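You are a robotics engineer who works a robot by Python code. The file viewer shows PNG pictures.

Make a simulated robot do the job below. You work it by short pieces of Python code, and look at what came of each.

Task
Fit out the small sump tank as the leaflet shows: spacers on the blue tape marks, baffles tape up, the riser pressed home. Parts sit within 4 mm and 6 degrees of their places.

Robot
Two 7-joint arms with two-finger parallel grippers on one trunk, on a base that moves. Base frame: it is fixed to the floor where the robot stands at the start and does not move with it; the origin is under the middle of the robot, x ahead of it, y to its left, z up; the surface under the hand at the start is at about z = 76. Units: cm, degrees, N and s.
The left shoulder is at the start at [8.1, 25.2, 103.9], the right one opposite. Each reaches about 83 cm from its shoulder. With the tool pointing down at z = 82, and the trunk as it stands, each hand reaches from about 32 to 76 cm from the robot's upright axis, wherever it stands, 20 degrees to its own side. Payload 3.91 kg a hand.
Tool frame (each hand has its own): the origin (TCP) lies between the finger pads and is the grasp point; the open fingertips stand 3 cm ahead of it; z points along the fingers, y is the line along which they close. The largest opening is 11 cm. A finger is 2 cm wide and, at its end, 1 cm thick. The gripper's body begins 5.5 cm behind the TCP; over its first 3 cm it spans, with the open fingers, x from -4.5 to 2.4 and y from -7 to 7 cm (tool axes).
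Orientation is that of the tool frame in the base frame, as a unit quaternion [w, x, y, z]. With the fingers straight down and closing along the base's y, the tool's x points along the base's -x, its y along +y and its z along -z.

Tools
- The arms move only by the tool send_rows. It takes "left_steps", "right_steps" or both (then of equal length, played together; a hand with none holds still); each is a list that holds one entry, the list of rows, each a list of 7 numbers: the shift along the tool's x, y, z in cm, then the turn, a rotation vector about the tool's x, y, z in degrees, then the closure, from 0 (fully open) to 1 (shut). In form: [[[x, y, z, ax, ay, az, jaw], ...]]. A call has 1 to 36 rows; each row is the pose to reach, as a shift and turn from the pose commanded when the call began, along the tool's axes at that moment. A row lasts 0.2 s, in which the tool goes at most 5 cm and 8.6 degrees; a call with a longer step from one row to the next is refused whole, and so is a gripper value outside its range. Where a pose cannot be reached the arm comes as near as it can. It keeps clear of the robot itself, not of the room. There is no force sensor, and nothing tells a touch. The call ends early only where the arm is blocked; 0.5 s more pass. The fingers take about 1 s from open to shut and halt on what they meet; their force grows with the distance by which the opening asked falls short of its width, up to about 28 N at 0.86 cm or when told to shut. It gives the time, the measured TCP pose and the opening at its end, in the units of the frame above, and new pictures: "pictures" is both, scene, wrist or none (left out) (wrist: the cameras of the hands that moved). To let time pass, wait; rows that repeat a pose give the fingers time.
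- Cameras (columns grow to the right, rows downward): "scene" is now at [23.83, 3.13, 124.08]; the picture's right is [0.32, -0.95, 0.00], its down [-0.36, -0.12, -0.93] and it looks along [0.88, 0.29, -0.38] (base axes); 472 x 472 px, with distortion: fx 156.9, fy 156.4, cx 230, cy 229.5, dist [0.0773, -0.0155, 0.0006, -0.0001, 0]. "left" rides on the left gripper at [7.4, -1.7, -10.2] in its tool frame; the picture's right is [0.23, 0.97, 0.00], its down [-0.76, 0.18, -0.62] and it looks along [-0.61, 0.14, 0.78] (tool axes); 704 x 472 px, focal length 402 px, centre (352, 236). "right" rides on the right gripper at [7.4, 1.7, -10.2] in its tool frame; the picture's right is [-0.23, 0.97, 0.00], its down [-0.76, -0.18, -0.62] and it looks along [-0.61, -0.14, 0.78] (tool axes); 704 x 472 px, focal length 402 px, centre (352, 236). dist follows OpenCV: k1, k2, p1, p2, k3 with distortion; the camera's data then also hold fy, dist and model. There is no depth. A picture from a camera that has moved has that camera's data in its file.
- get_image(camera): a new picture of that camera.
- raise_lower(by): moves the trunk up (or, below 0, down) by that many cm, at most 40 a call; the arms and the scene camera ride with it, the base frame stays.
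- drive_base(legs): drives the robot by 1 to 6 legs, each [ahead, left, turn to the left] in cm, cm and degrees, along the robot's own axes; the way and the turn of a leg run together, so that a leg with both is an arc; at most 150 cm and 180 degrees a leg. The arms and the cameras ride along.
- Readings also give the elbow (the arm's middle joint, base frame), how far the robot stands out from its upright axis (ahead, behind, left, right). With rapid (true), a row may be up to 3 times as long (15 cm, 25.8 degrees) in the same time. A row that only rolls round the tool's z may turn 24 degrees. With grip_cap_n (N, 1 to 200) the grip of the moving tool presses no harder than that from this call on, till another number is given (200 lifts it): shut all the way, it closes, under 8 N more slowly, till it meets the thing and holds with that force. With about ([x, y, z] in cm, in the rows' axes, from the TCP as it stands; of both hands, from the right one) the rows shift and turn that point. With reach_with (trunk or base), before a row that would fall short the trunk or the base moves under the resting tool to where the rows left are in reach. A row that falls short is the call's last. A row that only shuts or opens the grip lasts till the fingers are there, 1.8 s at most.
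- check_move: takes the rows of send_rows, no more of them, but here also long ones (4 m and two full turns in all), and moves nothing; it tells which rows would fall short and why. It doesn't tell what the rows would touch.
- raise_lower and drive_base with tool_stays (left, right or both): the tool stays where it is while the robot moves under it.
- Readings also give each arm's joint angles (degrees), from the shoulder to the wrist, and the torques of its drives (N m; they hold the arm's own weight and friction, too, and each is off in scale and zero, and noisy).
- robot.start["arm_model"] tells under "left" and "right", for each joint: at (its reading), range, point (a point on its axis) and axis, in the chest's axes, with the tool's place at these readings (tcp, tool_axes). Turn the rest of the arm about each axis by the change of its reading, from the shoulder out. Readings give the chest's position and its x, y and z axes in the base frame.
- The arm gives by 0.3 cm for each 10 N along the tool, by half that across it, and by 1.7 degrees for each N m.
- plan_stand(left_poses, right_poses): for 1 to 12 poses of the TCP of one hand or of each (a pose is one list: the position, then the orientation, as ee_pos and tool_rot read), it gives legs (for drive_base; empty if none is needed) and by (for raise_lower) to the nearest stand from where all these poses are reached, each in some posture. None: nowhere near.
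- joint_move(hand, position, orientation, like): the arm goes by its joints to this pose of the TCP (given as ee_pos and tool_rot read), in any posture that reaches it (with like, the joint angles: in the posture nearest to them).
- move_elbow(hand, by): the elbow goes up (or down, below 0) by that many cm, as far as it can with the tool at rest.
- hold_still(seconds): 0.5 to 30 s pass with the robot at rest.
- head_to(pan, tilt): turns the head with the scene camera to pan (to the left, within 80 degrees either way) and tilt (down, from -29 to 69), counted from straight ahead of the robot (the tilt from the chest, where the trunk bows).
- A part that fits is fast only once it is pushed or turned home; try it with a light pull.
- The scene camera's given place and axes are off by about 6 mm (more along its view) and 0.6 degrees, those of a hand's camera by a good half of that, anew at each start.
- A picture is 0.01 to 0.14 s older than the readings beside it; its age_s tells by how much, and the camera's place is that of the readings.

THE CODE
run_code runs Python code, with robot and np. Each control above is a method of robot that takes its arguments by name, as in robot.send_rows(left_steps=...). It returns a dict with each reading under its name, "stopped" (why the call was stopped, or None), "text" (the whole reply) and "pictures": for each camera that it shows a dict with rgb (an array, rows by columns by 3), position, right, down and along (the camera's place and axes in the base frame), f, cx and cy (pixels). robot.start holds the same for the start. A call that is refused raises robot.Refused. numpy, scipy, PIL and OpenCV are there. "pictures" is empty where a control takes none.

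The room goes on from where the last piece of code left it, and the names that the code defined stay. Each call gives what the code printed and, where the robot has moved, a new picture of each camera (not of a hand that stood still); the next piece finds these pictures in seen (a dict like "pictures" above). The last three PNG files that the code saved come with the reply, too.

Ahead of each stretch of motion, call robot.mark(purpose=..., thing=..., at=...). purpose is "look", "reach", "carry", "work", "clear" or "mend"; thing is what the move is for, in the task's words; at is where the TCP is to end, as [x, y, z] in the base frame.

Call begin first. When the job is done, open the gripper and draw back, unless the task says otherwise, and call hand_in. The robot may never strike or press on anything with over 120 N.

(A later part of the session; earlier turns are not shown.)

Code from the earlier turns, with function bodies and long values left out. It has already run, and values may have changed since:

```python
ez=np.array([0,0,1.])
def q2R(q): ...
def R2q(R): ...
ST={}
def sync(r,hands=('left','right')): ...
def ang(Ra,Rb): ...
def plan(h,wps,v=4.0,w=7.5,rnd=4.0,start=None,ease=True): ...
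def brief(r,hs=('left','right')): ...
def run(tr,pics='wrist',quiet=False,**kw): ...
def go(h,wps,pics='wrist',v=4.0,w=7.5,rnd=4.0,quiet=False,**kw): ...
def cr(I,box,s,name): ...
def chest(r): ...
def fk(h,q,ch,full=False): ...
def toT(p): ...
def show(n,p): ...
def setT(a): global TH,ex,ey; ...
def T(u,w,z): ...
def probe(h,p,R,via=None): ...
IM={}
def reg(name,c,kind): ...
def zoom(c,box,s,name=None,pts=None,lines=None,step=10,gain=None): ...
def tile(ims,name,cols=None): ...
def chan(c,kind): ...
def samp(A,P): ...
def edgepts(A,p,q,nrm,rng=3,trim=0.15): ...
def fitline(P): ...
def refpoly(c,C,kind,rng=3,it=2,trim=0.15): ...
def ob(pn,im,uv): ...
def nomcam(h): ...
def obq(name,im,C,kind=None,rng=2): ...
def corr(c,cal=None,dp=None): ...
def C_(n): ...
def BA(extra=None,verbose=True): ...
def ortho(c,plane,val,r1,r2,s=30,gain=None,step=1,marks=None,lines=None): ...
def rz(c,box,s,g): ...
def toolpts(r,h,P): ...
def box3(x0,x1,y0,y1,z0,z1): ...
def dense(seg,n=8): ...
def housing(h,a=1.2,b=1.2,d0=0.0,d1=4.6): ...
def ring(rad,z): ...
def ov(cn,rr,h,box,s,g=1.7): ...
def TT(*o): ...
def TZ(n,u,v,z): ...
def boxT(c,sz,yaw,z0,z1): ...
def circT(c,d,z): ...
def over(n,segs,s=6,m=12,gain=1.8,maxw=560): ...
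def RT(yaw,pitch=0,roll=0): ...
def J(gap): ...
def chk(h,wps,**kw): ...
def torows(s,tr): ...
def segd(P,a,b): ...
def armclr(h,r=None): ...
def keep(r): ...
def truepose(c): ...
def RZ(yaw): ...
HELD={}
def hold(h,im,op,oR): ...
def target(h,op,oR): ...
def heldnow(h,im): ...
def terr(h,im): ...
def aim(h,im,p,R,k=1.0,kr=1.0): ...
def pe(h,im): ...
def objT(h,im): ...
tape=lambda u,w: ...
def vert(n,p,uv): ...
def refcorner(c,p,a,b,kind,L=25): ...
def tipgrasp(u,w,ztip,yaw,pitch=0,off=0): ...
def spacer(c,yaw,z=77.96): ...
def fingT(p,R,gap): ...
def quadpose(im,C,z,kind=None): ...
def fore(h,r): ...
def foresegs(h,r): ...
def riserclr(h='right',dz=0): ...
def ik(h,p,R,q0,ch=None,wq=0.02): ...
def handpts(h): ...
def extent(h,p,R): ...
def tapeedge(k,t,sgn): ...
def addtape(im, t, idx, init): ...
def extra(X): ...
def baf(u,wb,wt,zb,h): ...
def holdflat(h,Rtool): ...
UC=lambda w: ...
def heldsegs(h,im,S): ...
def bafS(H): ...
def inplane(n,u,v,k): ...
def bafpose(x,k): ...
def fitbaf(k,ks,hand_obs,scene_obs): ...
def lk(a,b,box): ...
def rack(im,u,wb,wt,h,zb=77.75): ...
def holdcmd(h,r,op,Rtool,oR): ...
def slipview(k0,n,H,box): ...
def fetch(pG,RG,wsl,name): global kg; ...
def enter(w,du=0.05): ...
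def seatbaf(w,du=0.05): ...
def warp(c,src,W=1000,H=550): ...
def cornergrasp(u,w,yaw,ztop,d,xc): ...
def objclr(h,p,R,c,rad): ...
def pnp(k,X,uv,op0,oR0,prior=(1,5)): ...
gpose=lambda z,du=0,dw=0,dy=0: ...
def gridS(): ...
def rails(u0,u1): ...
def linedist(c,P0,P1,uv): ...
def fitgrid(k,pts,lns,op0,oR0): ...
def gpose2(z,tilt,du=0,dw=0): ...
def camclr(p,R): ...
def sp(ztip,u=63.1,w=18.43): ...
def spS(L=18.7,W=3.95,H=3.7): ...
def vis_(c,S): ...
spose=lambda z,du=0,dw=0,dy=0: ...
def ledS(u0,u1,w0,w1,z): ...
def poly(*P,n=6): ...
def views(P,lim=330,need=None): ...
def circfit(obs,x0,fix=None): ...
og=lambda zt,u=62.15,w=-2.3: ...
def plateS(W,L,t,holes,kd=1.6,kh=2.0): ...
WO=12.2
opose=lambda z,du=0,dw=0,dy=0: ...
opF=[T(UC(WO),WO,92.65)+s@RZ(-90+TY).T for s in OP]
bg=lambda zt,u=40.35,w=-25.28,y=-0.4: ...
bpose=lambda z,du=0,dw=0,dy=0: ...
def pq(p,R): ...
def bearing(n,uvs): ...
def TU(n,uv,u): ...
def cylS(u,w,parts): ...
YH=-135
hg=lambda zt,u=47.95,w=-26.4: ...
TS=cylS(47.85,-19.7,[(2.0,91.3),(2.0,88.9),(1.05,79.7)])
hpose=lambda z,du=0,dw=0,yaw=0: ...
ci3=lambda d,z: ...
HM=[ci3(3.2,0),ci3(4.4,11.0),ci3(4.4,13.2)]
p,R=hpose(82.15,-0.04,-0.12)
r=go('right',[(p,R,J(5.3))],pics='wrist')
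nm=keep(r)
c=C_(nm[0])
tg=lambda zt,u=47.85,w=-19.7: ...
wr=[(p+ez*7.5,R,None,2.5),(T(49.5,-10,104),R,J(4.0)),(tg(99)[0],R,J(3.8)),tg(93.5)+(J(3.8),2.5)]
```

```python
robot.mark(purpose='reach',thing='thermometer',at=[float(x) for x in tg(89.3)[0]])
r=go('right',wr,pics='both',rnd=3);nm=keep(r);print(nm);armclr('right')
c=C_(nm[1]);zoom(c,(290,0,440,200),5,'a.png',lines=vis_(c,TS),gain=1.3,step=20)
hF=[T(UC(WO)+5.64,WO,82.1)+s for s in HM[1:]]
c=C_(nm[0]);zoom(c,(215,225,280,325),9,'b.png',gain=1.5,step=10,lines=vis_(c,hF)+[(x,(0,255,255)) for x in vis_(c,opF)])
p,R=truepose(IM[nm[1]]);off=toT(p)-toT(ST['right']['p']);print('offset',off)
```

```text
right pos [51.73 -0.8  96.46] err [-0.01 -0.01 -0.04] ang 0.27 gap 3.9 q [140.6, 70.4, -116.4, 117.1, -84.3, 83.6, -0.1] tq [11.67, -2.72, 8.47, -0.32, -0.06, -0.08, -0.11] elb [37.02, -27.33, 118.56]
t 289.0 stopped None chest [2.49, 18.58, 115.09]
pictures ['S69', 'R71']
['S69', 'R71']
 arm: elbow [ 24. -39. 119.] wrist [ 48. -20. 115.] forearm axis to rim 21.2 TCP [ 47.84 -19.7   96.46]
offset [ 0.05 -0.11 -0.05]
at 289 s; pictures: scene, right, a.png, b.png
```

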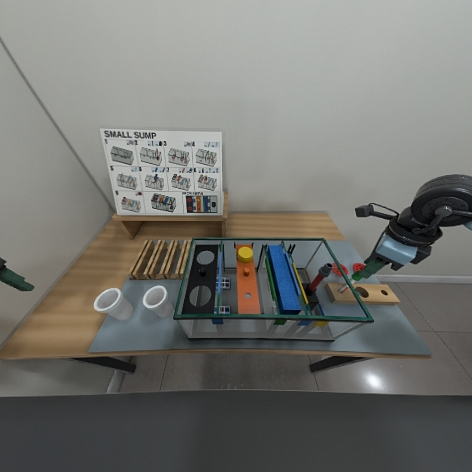

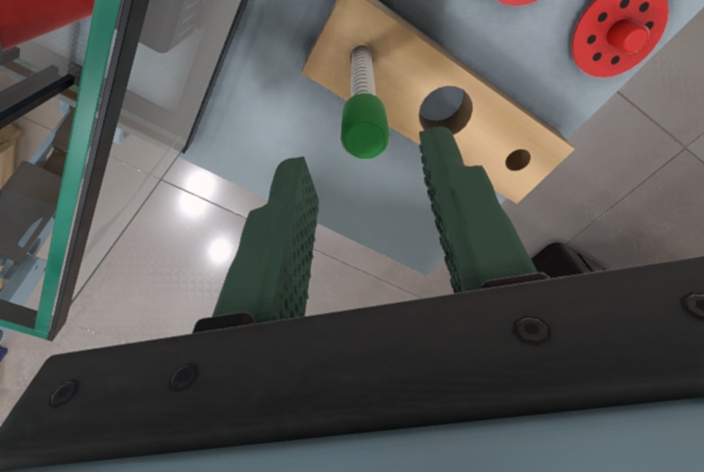

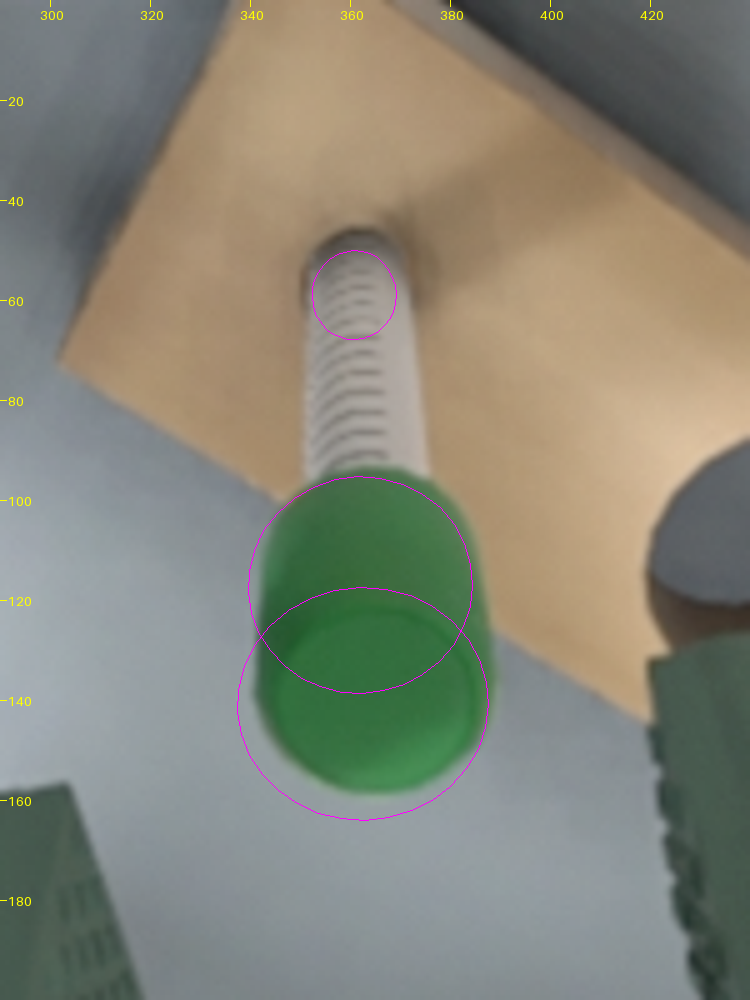

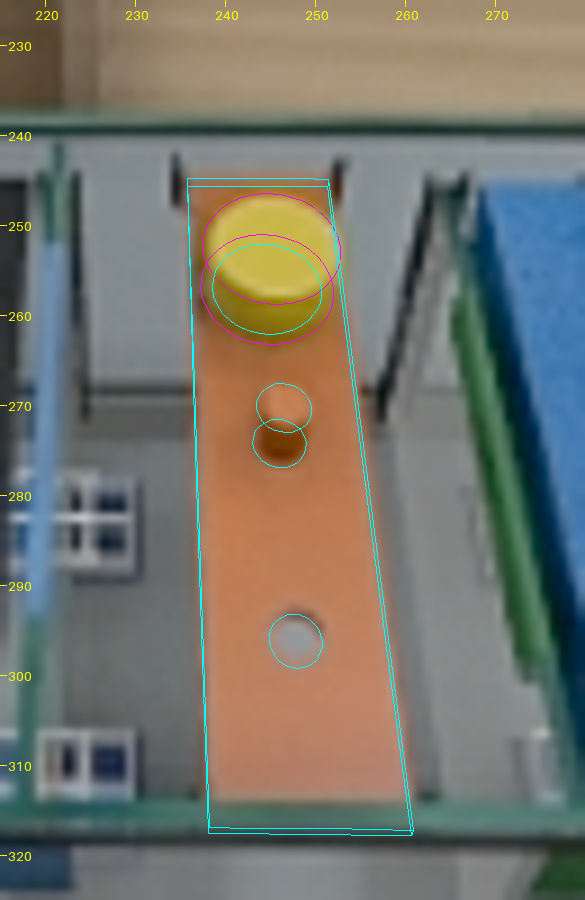

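```python
pg,Rg=tg(89.25,47.96,-19.63)
r=go('right',[(pg,Rg,J(3.2))],pics=None,v=1.5)
r=go('right',[(pg,Rg,J(1.1))],pics='wrist');nm=keep(r);print(nm)
HELD['right']=(np.array([0,0,pg[2]-0.05-76.7]),Rg.T@RZ(0))
TM=[ci3(1.1,0),ci3(1.1,3.0),ci3(2.0,12.0),ci3(2.0,14.3)]
c=C_(nm[0]);zoom(c,(290,20,440,240),4.5,'a.png',lines=vis_(c,heldsegs('right',nm[0],TM)),gain=1.3,step=20)
tpose=lambda z,du=0,dw=0,yaw=0:target('right',T(UC(WO)-5.84+du,WO+dw,z),RZ(yaw))
wr=[(pg+ez*1.0,Rg,None,0.6),(pg+ez*4,Rg,None,1.5),(pg+ez*21.3,Rg,None,3.5),target('right',T(41,-8,97.8),RZ(0))+(None,3.5),tpose(97.6)+(None,3.5),tpose(93.9)+(None,1.5)]
chk('right',wr+[tpose(81.1)+(None,)])
```

```text
right pos [51.74 -0.69 92.15] err [-0.08 -0.   -0.1 ] ang 0.27 gap 3.22 q [137.6, 69.2, -120.5, 116.8, -88.0, 77.5, 0.7] tq [11.79, -2.57, 8.46, 0.04, -0.06, -0.02, -0.11] elb [37.43, -27.07, 117.87]
t 290.2 stopped None chest [2.36, 18.62, 115.02]
right pos [51.75 -0.67 92.16] err [-0.07  0.02 -0.09] ang 0.27 gap 1.87 q [137.6, 69.2, -120.5, 116.8, -88.0, 77.5, 0.7] tq [11.7, -2.42, 8.08, 0.13, -0.09, 0.03, -0.09] elb [37.43, -27.07, 117.87]
t 291.0 stopped None chest [2.36, 18.63, 115.02]
pictures ['R72']
['R72']
right 24 every row is in reach
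at 291 s; pictures: scene, right, a.png
```

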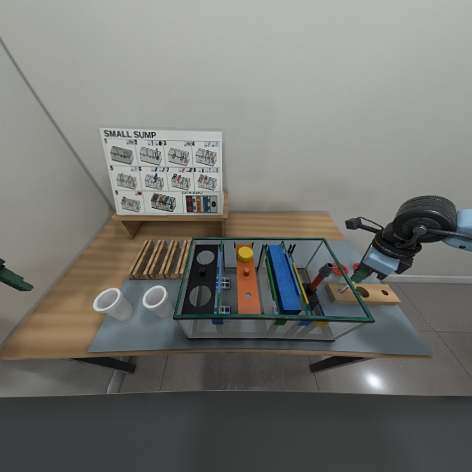

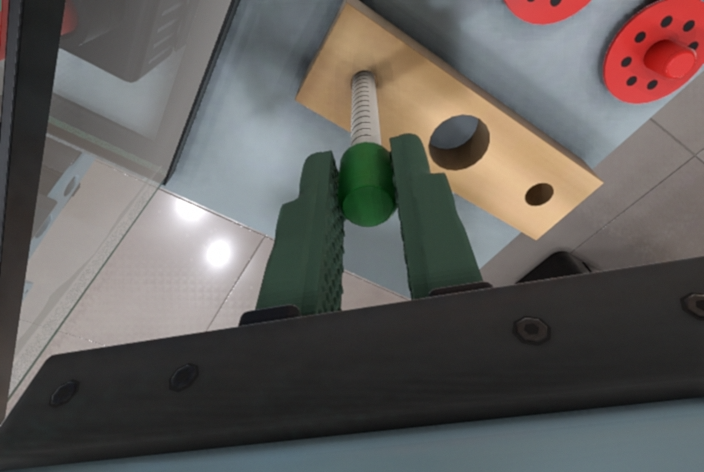

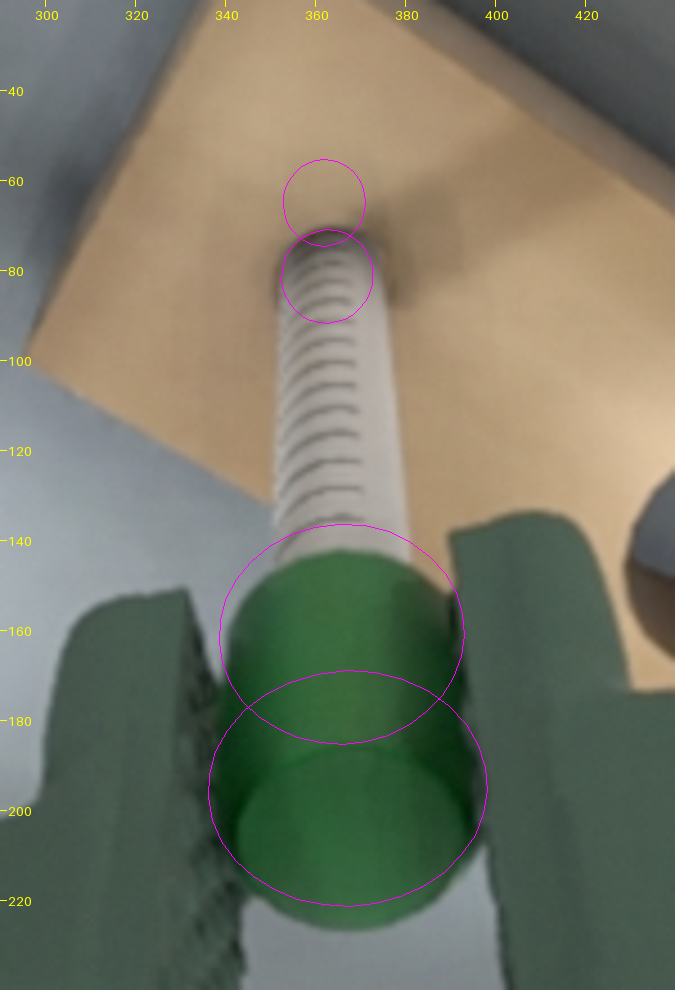

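```python
HELD['right']=(np.array([-0.13,0.03,15.45]),HELD['right'][1])
wr=[(pg+ez*1.0,Rg,None,0.6),(pg+ez*4,Rg,None,1.5),(pg+ez*21.3,Rg,None,3.5),target('right',T(41,-8,97.8),RZ(0))+(None,3.5),tpose(97.6)+(None,3.5),tpose(93.8)+(None,1.5)]
robot.mark(purpose='carry',thing='thermometer',at=[float(x) for x in tpose(81.1)[0]])
r=go('right',wr,pics='both',rnd=1.5);nm=keep(r);print(nm);armclr('right');objT('right',nm[1])
c=C_(nm[1]);zoom(c,(325,30,405,130),10,'a.png',lines=vis_(c,heldsegs('right',nm[1],TM))+[(x,(0,255,255)) for x in vis_(c,opF)],gain=1.4,step=10)
c=C_(nm[0]);zoom(c,(230,260,270,305),20,'b.png',gain=1.5,step=5,lines=vis_(c,heldsegs('right',nm[1],TM))+[(x,(0,255,255)) for x in vis_(c,opF)])
```

```text
right pos [ 32.78  26.23 109.26] err [-0.04  0.07  0.01] ang 0.27 gap 1.87 q [149.5, 21.8, -97.3, 116.6, -59.8, 81.9, 45.9] tq [13.59, 2.68, 6.87, -3.02, -0.13, -0.05, -0.03] elb [42.16, -2.92, 131.02]
t 295.6 stopped None chest [2.36, 18.57, 114.85]
pictures ['S70', 'R73']
['S70', 'R73']
 arm: elbow [ 38. -18. 131.] wrist [ 40.  12. 128.] forearm axis to rim 32.9 TCP [ 40.11  12.39 109.26]
held at [40.06 12.33 93.69] rot [-0.04  0.08 -0.15]
at 296 s; pictures: scene, right, a.png, b.png
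```

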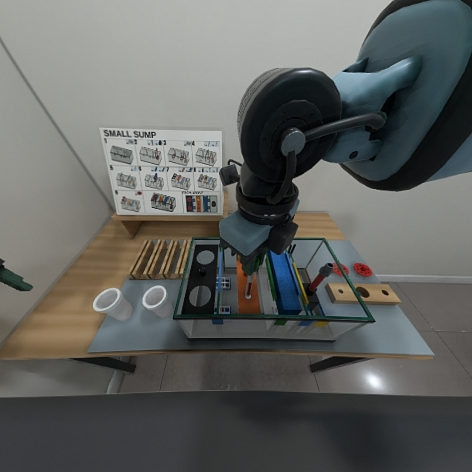

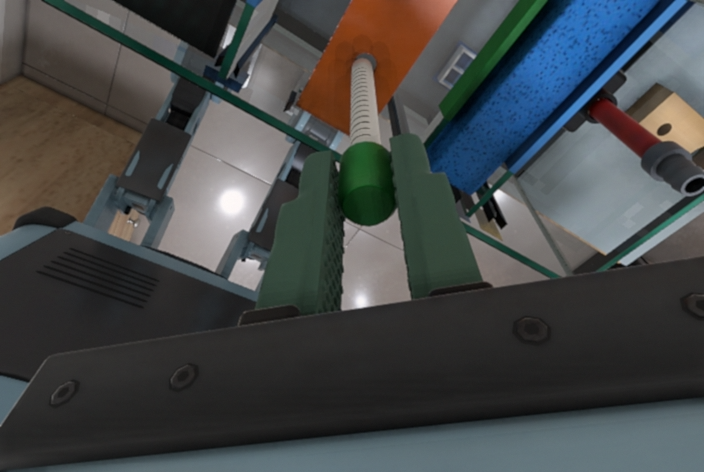

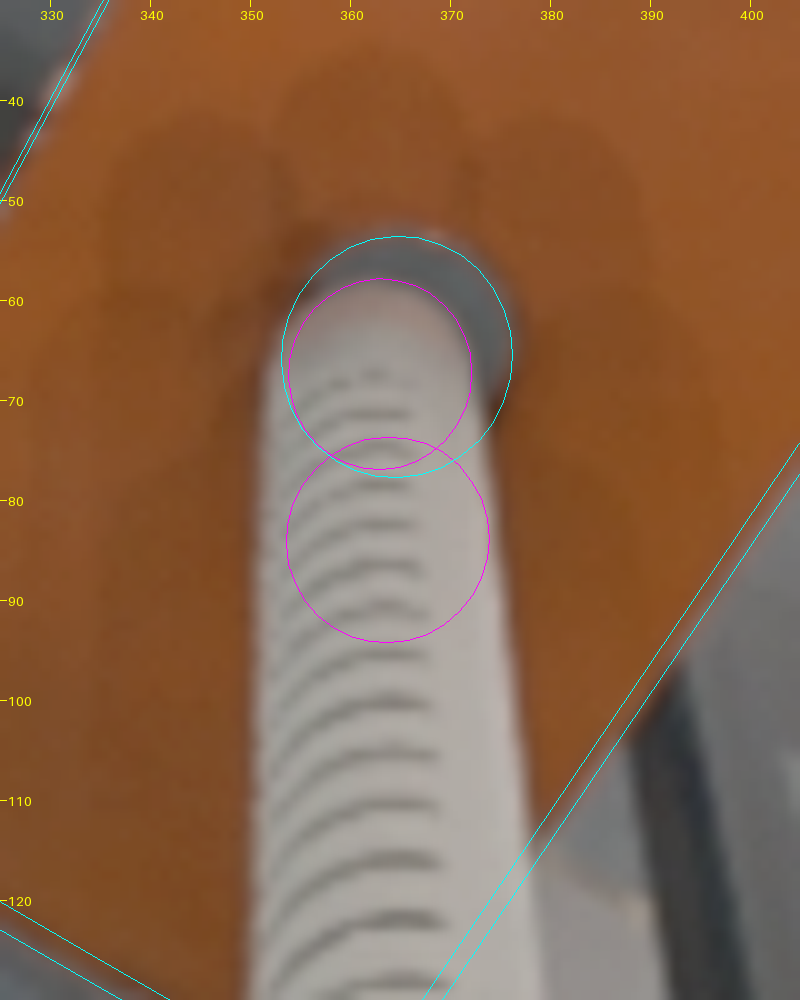

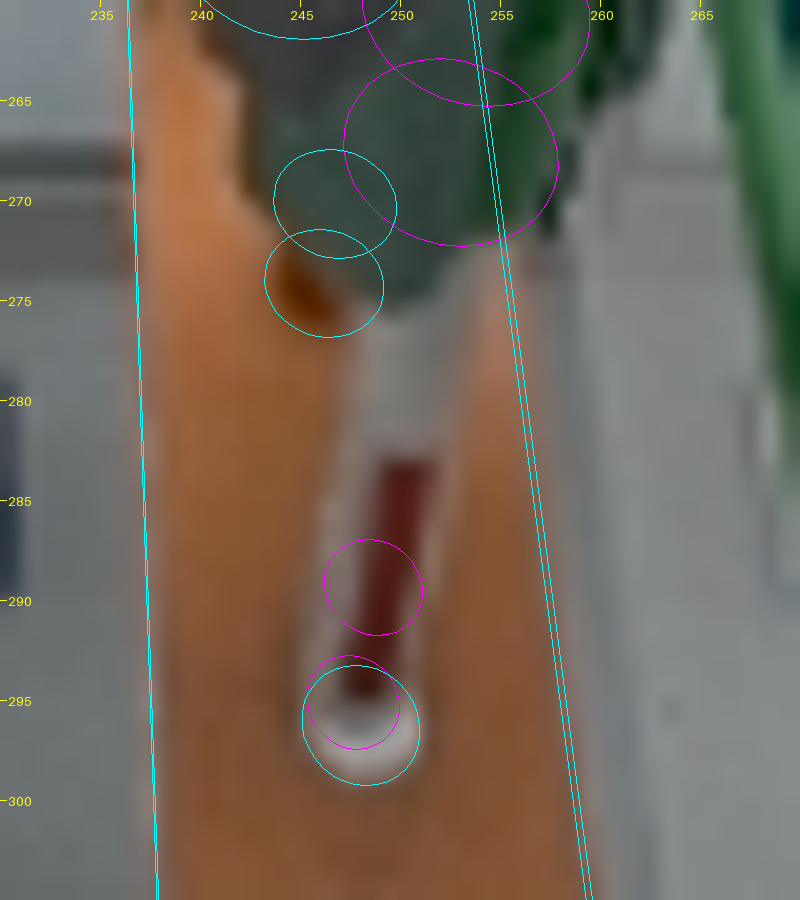

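```python
r=go('right',[tpose(93.6,0.06,-0.19)+(None,0.3),tpose(92.4,0.06,-0.19)+(None,0.35)],pics='both',rnd=0.05);nm=keep(r);print(nm);objT('right',nm[1])
c=C_(nm[1]);zoom(c,(325,30,405,230),5,'a.png',lines=vis_(c,heldsegs('right',nm[1],TM))+[(x,(0,255,255)) for x in vis_(c,opF)],gain=1.4,step=10)
c=C_(nm[0]);zoom(c,(230,270,270,305),20,'b.png',gain=1.5,step=5)
```

```text
right pos [ 32.99  25.99 107.85] err [ 0.05 -0.02  0.  ] ang 0.27 gap 1.87 q [148.2, 22.1, -98.4, 117.8, -61.7, 80.6, 46.5] tq [13.66, 1.97, 7.07, -2.5, -0.11, -0.04, -0.05] elb [42.47, -3.11, 130.56]
t 297.1 stopped None chest [2.36, 18.56, 114.85]
pictures ['S71', 'R74']
['S71', 'R74']
held at [40.23 12.07 92.35] rot [-0.06  0.04 -0.18]
at 297 s; pictures: scene, right, a.png, b.png
```

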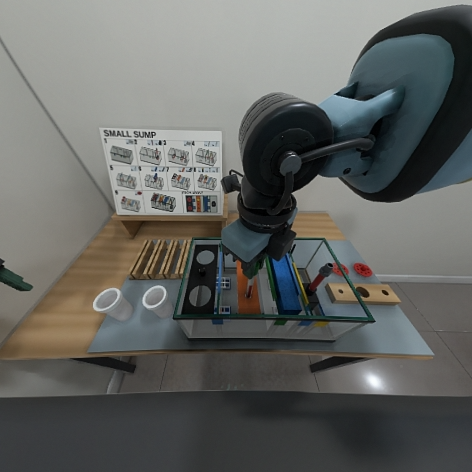

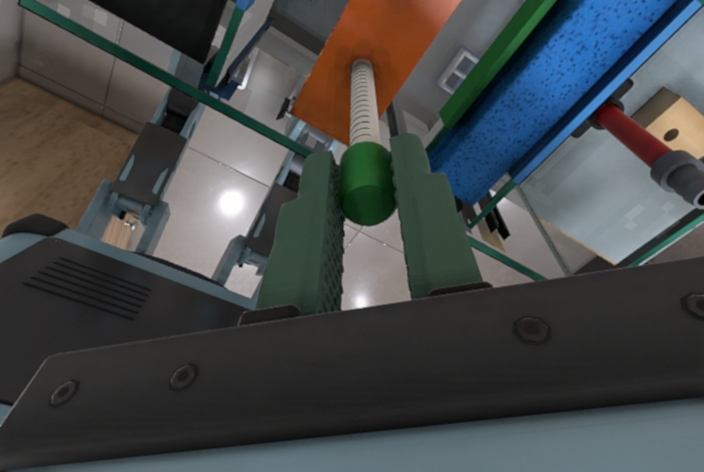

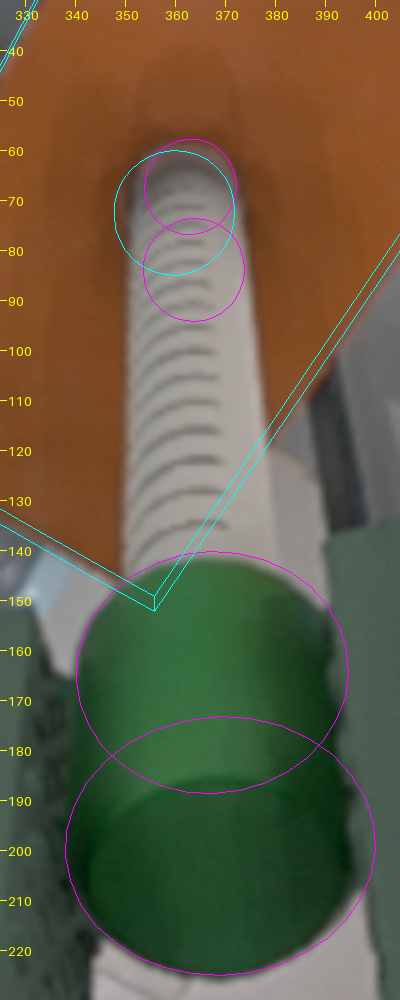

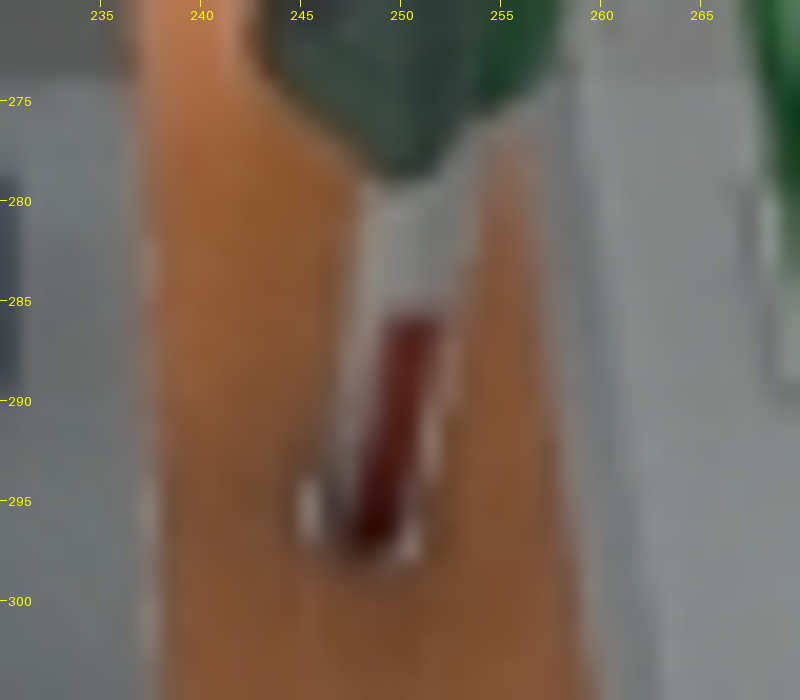

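```python
r=go('right',[tpose(83,0.06,-0.17)+(None,1.6),tpose(81.35,0.06,-0.17)+(None,0.7)],pics='both',rnd=0.5);nm=keep(r);print(nm);objT('right',nm[1])
c=C_(nm[1]);zoom(c,(280,60,460,260),4.5,'a.png',lines=vis_(c,heldsegs('right',nm[1],TM))+[(x,(0,255,255)) for x in vis_(c,opF)],gain=1.4,step=20)
c=C_(nm[0]);zoom(c,(225,270,275,320),16,'b.png',gain=1.5,step=5,lines=vis_(c,heldsegs('right',nm[1],TM))+[(x,(0,255,255)) for x in vis_(c,opF)])
```

```text
right pos [32.97 25.98 96.73] err [ 0.03 -0.05 -0.07] ang 0.27 gap 1.87 q [138.5, 19.4, -108.5, 122.5, -77.1, 70.2, 52.7] tq [14.81, 2.01, 7.32, -1.44, -0.1, -0.02, -0.1] elb [44.47, -0.99, 125.39]
t 299.4 stopped None chest [2.39, 18.56, 115.16]
pictures ['S72', 'R75']
['S72', 'R75']
held at [40.19 12.18 81.28] rot [ 0.    0.09 -0.18]
at 299 s; pictures: scene, right, a.png, b.png
```

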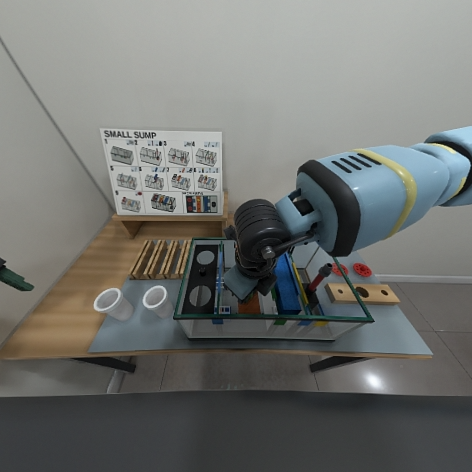

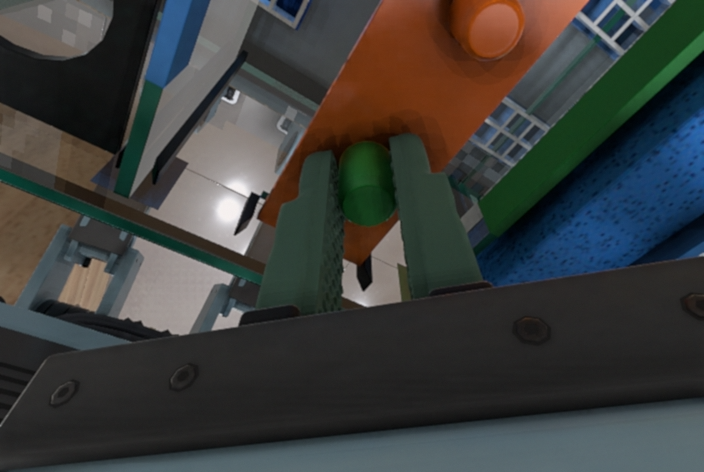

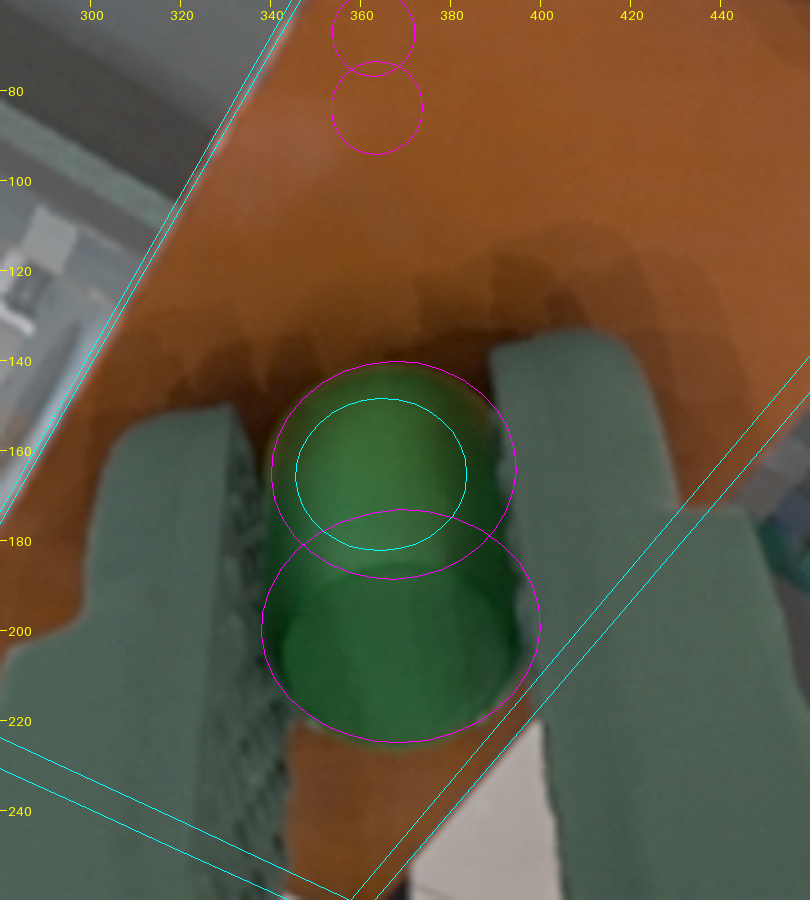

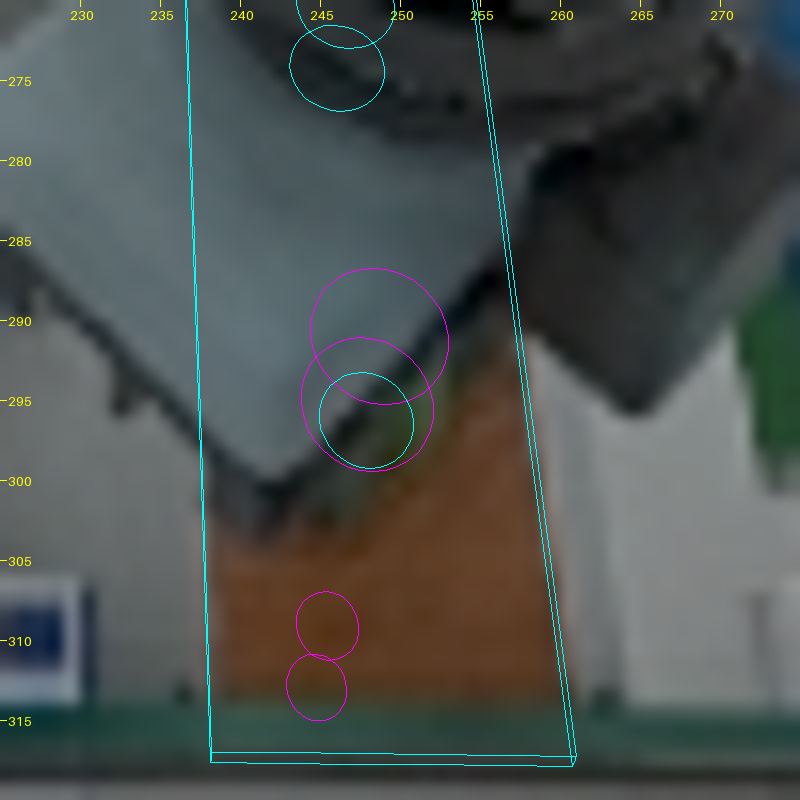

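```python
p,R=tpose(81.17,0.06,-0.17)
r=go('right',[(p,R,None,0.3)],pics=None)
robot.mark(purpose='clear',thing='thermometer',at=[float(x) for x in p+ez*7])
r=go('right',[(p,R,J(3.1))],pics='wrist');nm=keep(r);print(nm);objT('right',nm[0])
n2=keep(robot.get_image(camera='left'))
tile([zoom(C_('L52'),(270,5,420,300),3.2,step=20),zoom(C_(n2[0]),(320,150,450,320),4,step=20),zoom(C_('R71'),(560,0,680,90),5,step=10)],'a.png')
zoom(C_('L52'),(90,120,270,310),5,'b.png',gain=1.8,step=10)
```

```text
right pos [32.92 26.05 96.58] err [-0.02  0.02 -0.04] ang 0.27 gap 1.87 q [138.4, 19.4, -108.6, 122.5, -77.2, 70.2, 52.8] tq [13.34, 1.6, 6.71, -1.54, -0.17, -0.04, -0.08] elb [44.69, -0.73, 125.5]
t 300.0 stopped None chest [2.38, 18.56, 115.17]
right pos [32.87 26.   96.49] err [-0.07 -0.03 -0.13] ang 0.27 gap 3.08 q [138.3, 19.3, -108.7, 122.5, -77.4, 70.1, 52.8] tq [14.54, 2.33, 7.5, -0.86, -0.1, -0.03, -0.08] elb [44.68, -0.85, 125.36]
t 300.6 stopped None chest [2.38, 18.56, 115.16]
pictures ['R76']
['R76']
held at [40.08 12.24 81.12] rot [-0.01  0.04 -0.07]
pictures ['L54']
at 301 s; pictures: scene, right, a.png, b.png
```

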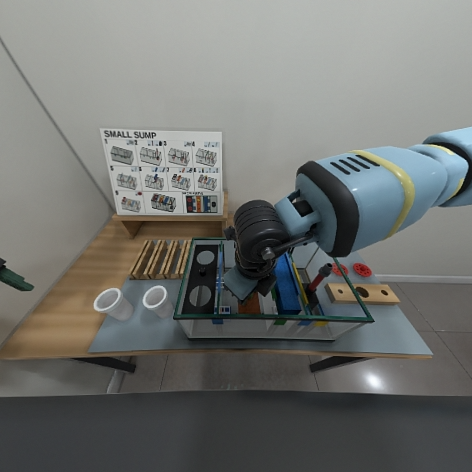

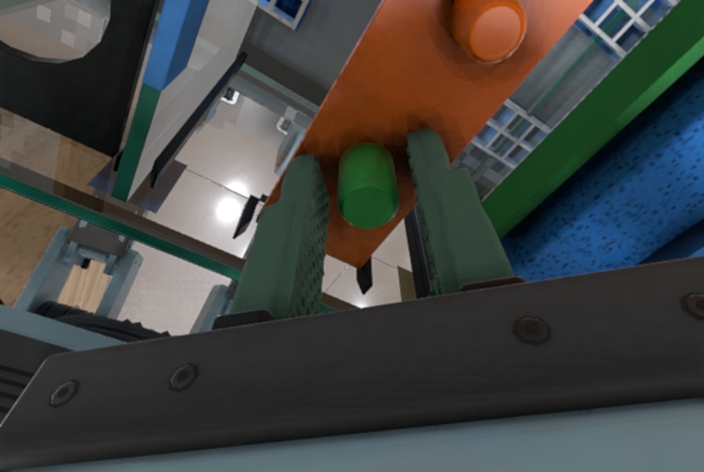

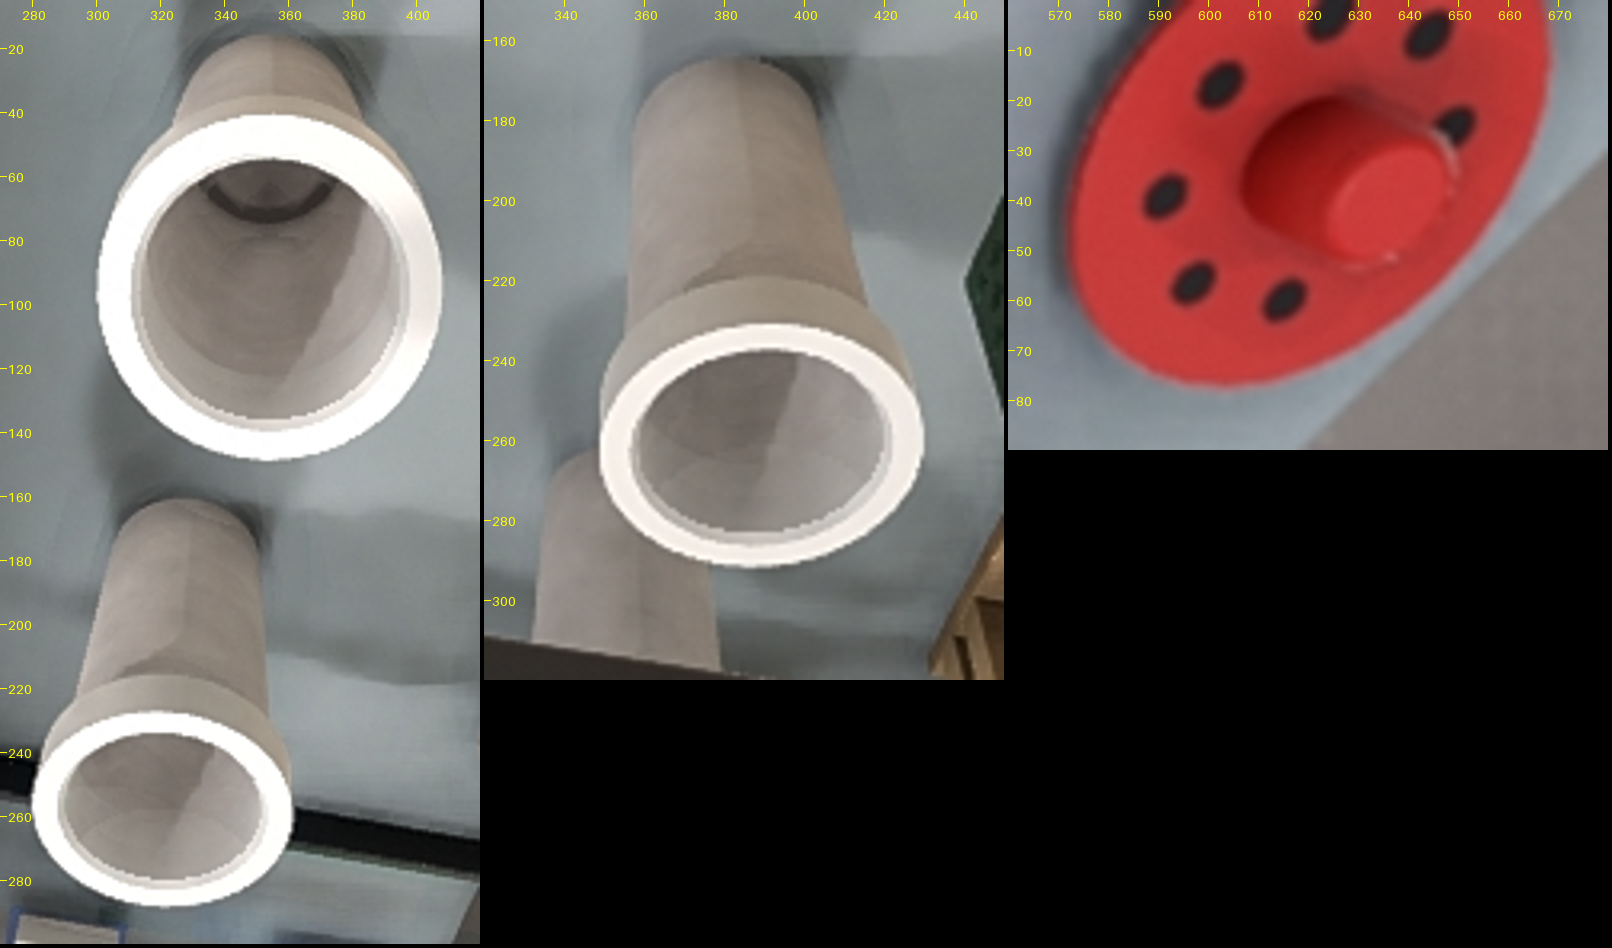

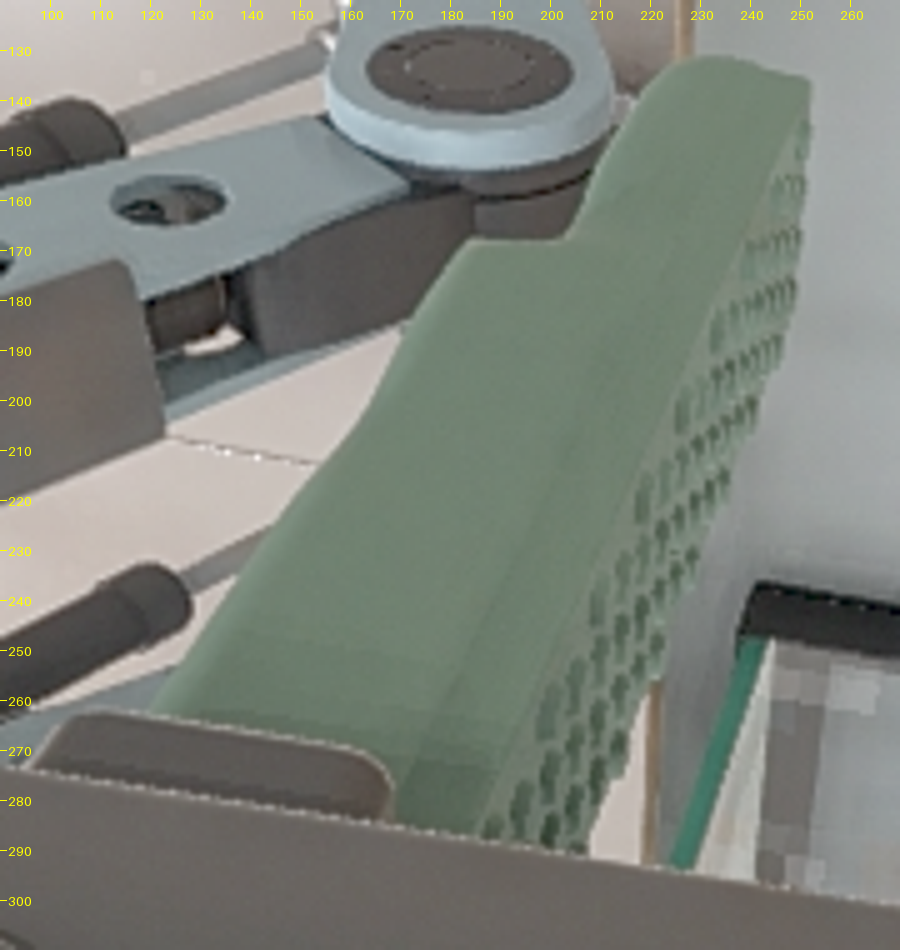

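```python
def intool(n,uv,x):
    c=C_(n);p,R=truepose(IM[n]);a=R.T@(T(*TZ(n,*uv,60.))-p);o=R.T@(np.array(c['position'])-p);t=(x-o[0])/(a[0]-o[0]);return (o+t*(a-o)).round(2)
for x in (1.0,1.1): print(x,[intool('L52',uv,x)[1:].tolist() for uv in((251.5,135.5),(230,131),(221,134),(203.5,167.5),(183,168),(162,203),(120,262),(186,286))])
sA=circfit({'L52':[(300,95),(354,40.5),(408,95),(353,148.7)],'L54':[(348.7,261),(391,230.7),(429.7,259),(388,291.8)],'L3':[(626.6,42),(597,14.5),(548.3,70),(575,95)]},(42,49,6,88))
sB=circfit({'L52':[(279.7,256),(318,227),(361.5,259),(322,288)],'L3':[(404,18),(483.5,13),(439,63.7)],'L51':[(665,138),(641,117),(700,60.5)]},(42,37,6,88))
SK=lambda u,w,z0=76.7:[circT((u,w),d,z0+z) for d,z in((4.9,0),(5.9,10.0),(5.9,11.4),(4.5,11.4))]
tile([over('L52',SK(*sA[:2])+SK(*sB[:2]),s=3.2,gain=1),over('L54',SK(*sA[:2]),s=5,gain=1)],'a.png')
LD=lambda u,w,z0=76.7:[circT((u,w),d,z0+z) for d,z in((5.5,0.5),(5.5,0.9),(1.6,0.9),(1.6,2.9))]
tile([over(n,LD(57.3,-24.9)+LD(57.3,-33.05),s=4,gain=1.2,maxw=520) for n in ('R71','R72','R46','R67','R45','S69')],'b.png',cols=3)
```

```text
1.0 [[-3.82, 2.98], [-4.54, 2.97], [-4.76, 2.62], [-4.68, 0.32], [-5.18, 0.08], [-5.12, -1.69], [-5.16, -3.89], [-3.74, -4.26]]
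1.1 [[-3.79, 2.78], [-4.5, 2.77], [-4.71, 2.42], [-4.64, 0.16], [-5.13, -0.07], [-5.07, -1.82], [-5.11, -3.99], [-3.71, -4.35]]
circle [41.84 48.82  5.92 88.29] rms 0.026
circle [42.26 36.84  5.92 88.27] rms 0.037
at 301 s; pictures: a.png, b.png
```

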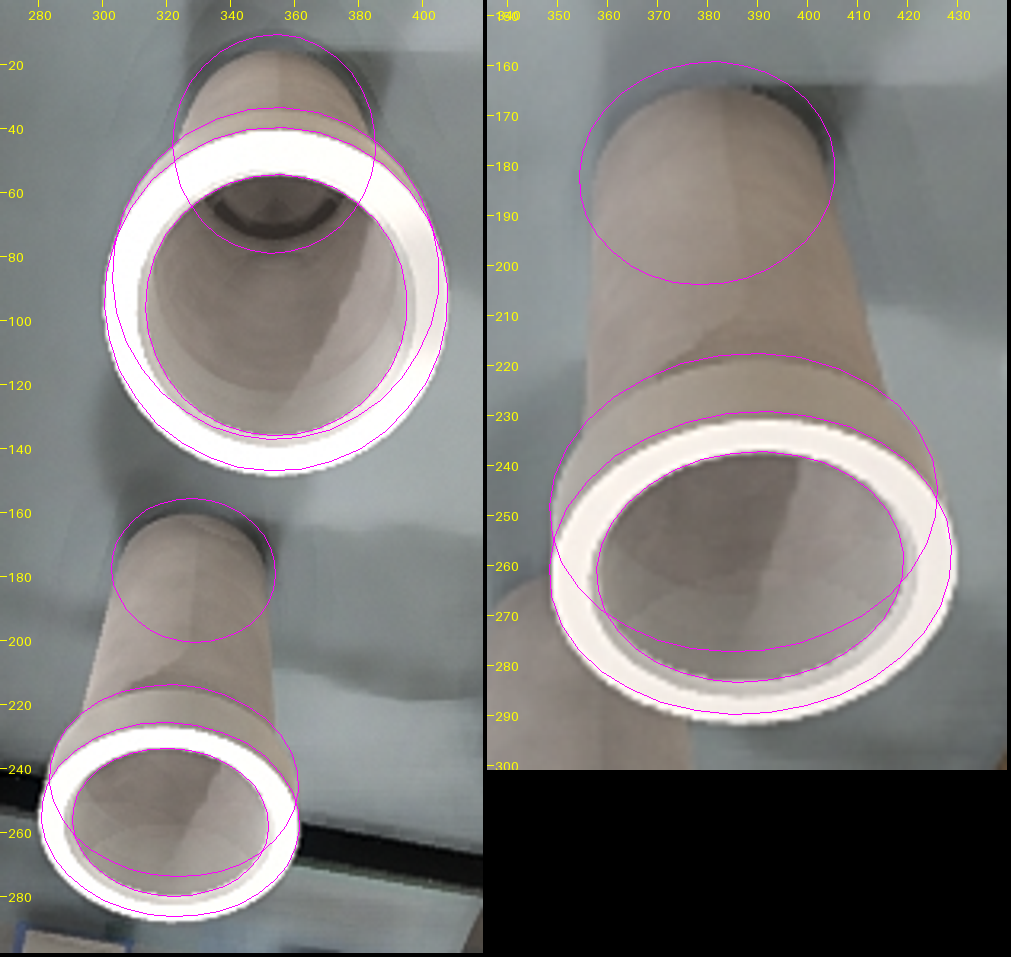

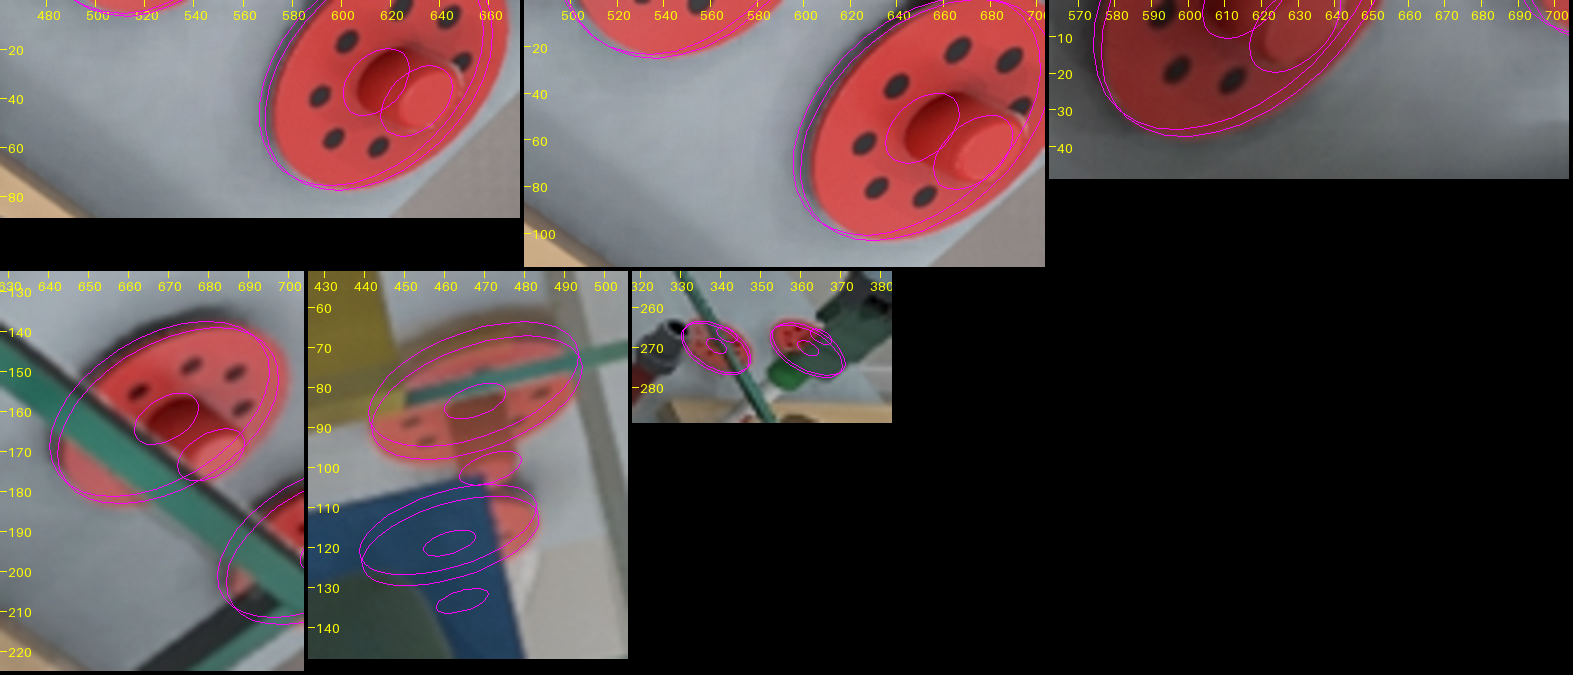

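```python
lg=lambda zt,u=57.35,w=-25.1:tipgrasp(u,w,zt,YH,0)
sg=lambda zt,u,w:tipgrasp(u,w,zt,-90,0)
p,R=ST['right']['p'].copy(),ST['right']['R'].copy()
wr=[(p+ez*7.5,R,None,2.5),(T(52,-14,104),R,J(3.4)),(lg(96)[0],R,J(3.4)),lg(82.3)+(J(3.4),3)]
wl=[(sg(95,41.7,50.5)[0],RT(-90),J(7.6)),sg(90.3,41.84,48.82)+(J(7.6),2)]
chk('right',wr+[lg(78.2)+(None,)]);chk('left',wl+[sg(87.2,41.84,48.82)+(None,)]);extent('right',*lg(78.2))
tr_=plan('right',wr,rnd=3);tl_=plan('left',wl,v=2.5,rnd=3);print(len(tr_),len(tl_))
tl_=[(ST['left']['p'],ST['left']['R'],ST['left']['j'])]*(len(tr_)-len(tl_)-2)+tl_
robot.mark(purpose='reach',thing='sock',at=[float(x) for x in sg(87.2,41.84,48.82)[0]])
r=run({'left':tl_,'right':tr_},'both');nm=keep(r);print(nm,r['stands out']);armclr('left');armclr('right')
SK=lambda u,w,z0=76.7:[circT((u,w),d,z0+z) for d,z in((4.2,0),(5.92,10.15),(5.92,11.58),(4.75,11.58))]
ln=[n for n in nm if n[0]=='L'][0];rn=[n for n in nm if n[0]=='R'][0]
c=C_(ln);zoom(c,(250,0,470,260),4,'a.png',lines=vis_(c,SK(*sA[:2])),step=20)
p,R=truepose(IM[ln]);offL=toT(p)-toT(ST['left']['p']);print('offset L',offL)
c=C_(nm[0]);zoom(c,(165,230,310,330),7,'b.png',gain=1.5,step=10)
```

```text
right 20 every row is in reach
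left 7 every row is in reach
 hand spans [ 51.55 -30.9   86.7 ] [ 66.54 -18.75  94.11]
19 8
left pos [20.98 60.84 93.19] err [-0.06  0.08 -0.11] ang 0.24 gap 7.48 q [127.9, 73.5, -107.0, 130.9, 88.7, -83.7, -33.3] tq [10.25, -0.6, 6.18, 0.75, -0.07, 0.01, -0.18] elb [-5.64, 75.96, 116.02]
right pos [62.57 -2.37 85.22] err [ 0.01 -0.04 -0.08] ang 0.37 gap 3.39 q [122.5, 58.9, -116.4, 87.9, -85.7, 69.4, -17.2] tq [16.04, 0.68, 8.04, 0.02, -0.17, -0.07, -0.03] elb [41.65, -21.89, 115.05]
t 304.8 stopped None chest [2.38, 18.56, 115.2]
pictures ['S73', 'R77', 'L55']
['S73', 'R77', 'L55'] [61.7, 28.9, 63.3, 59.6]
 arm: elbow [ 23.  73. 116.] wrist [ 42.  49. 112.] forearm axis to rim 26.6 TCP [41.82 48.92 93.19]
 arm: elbow [ 31. -36. 115.] wrist [ 57. -25. 104.] forearm axis to rim 15.7 TCP [ 57.35 -25.14  85.22]
offset L [0.09 0.22 0.1 ]
at 305 s; pictures: scene, right, left, a.png, b.png
```

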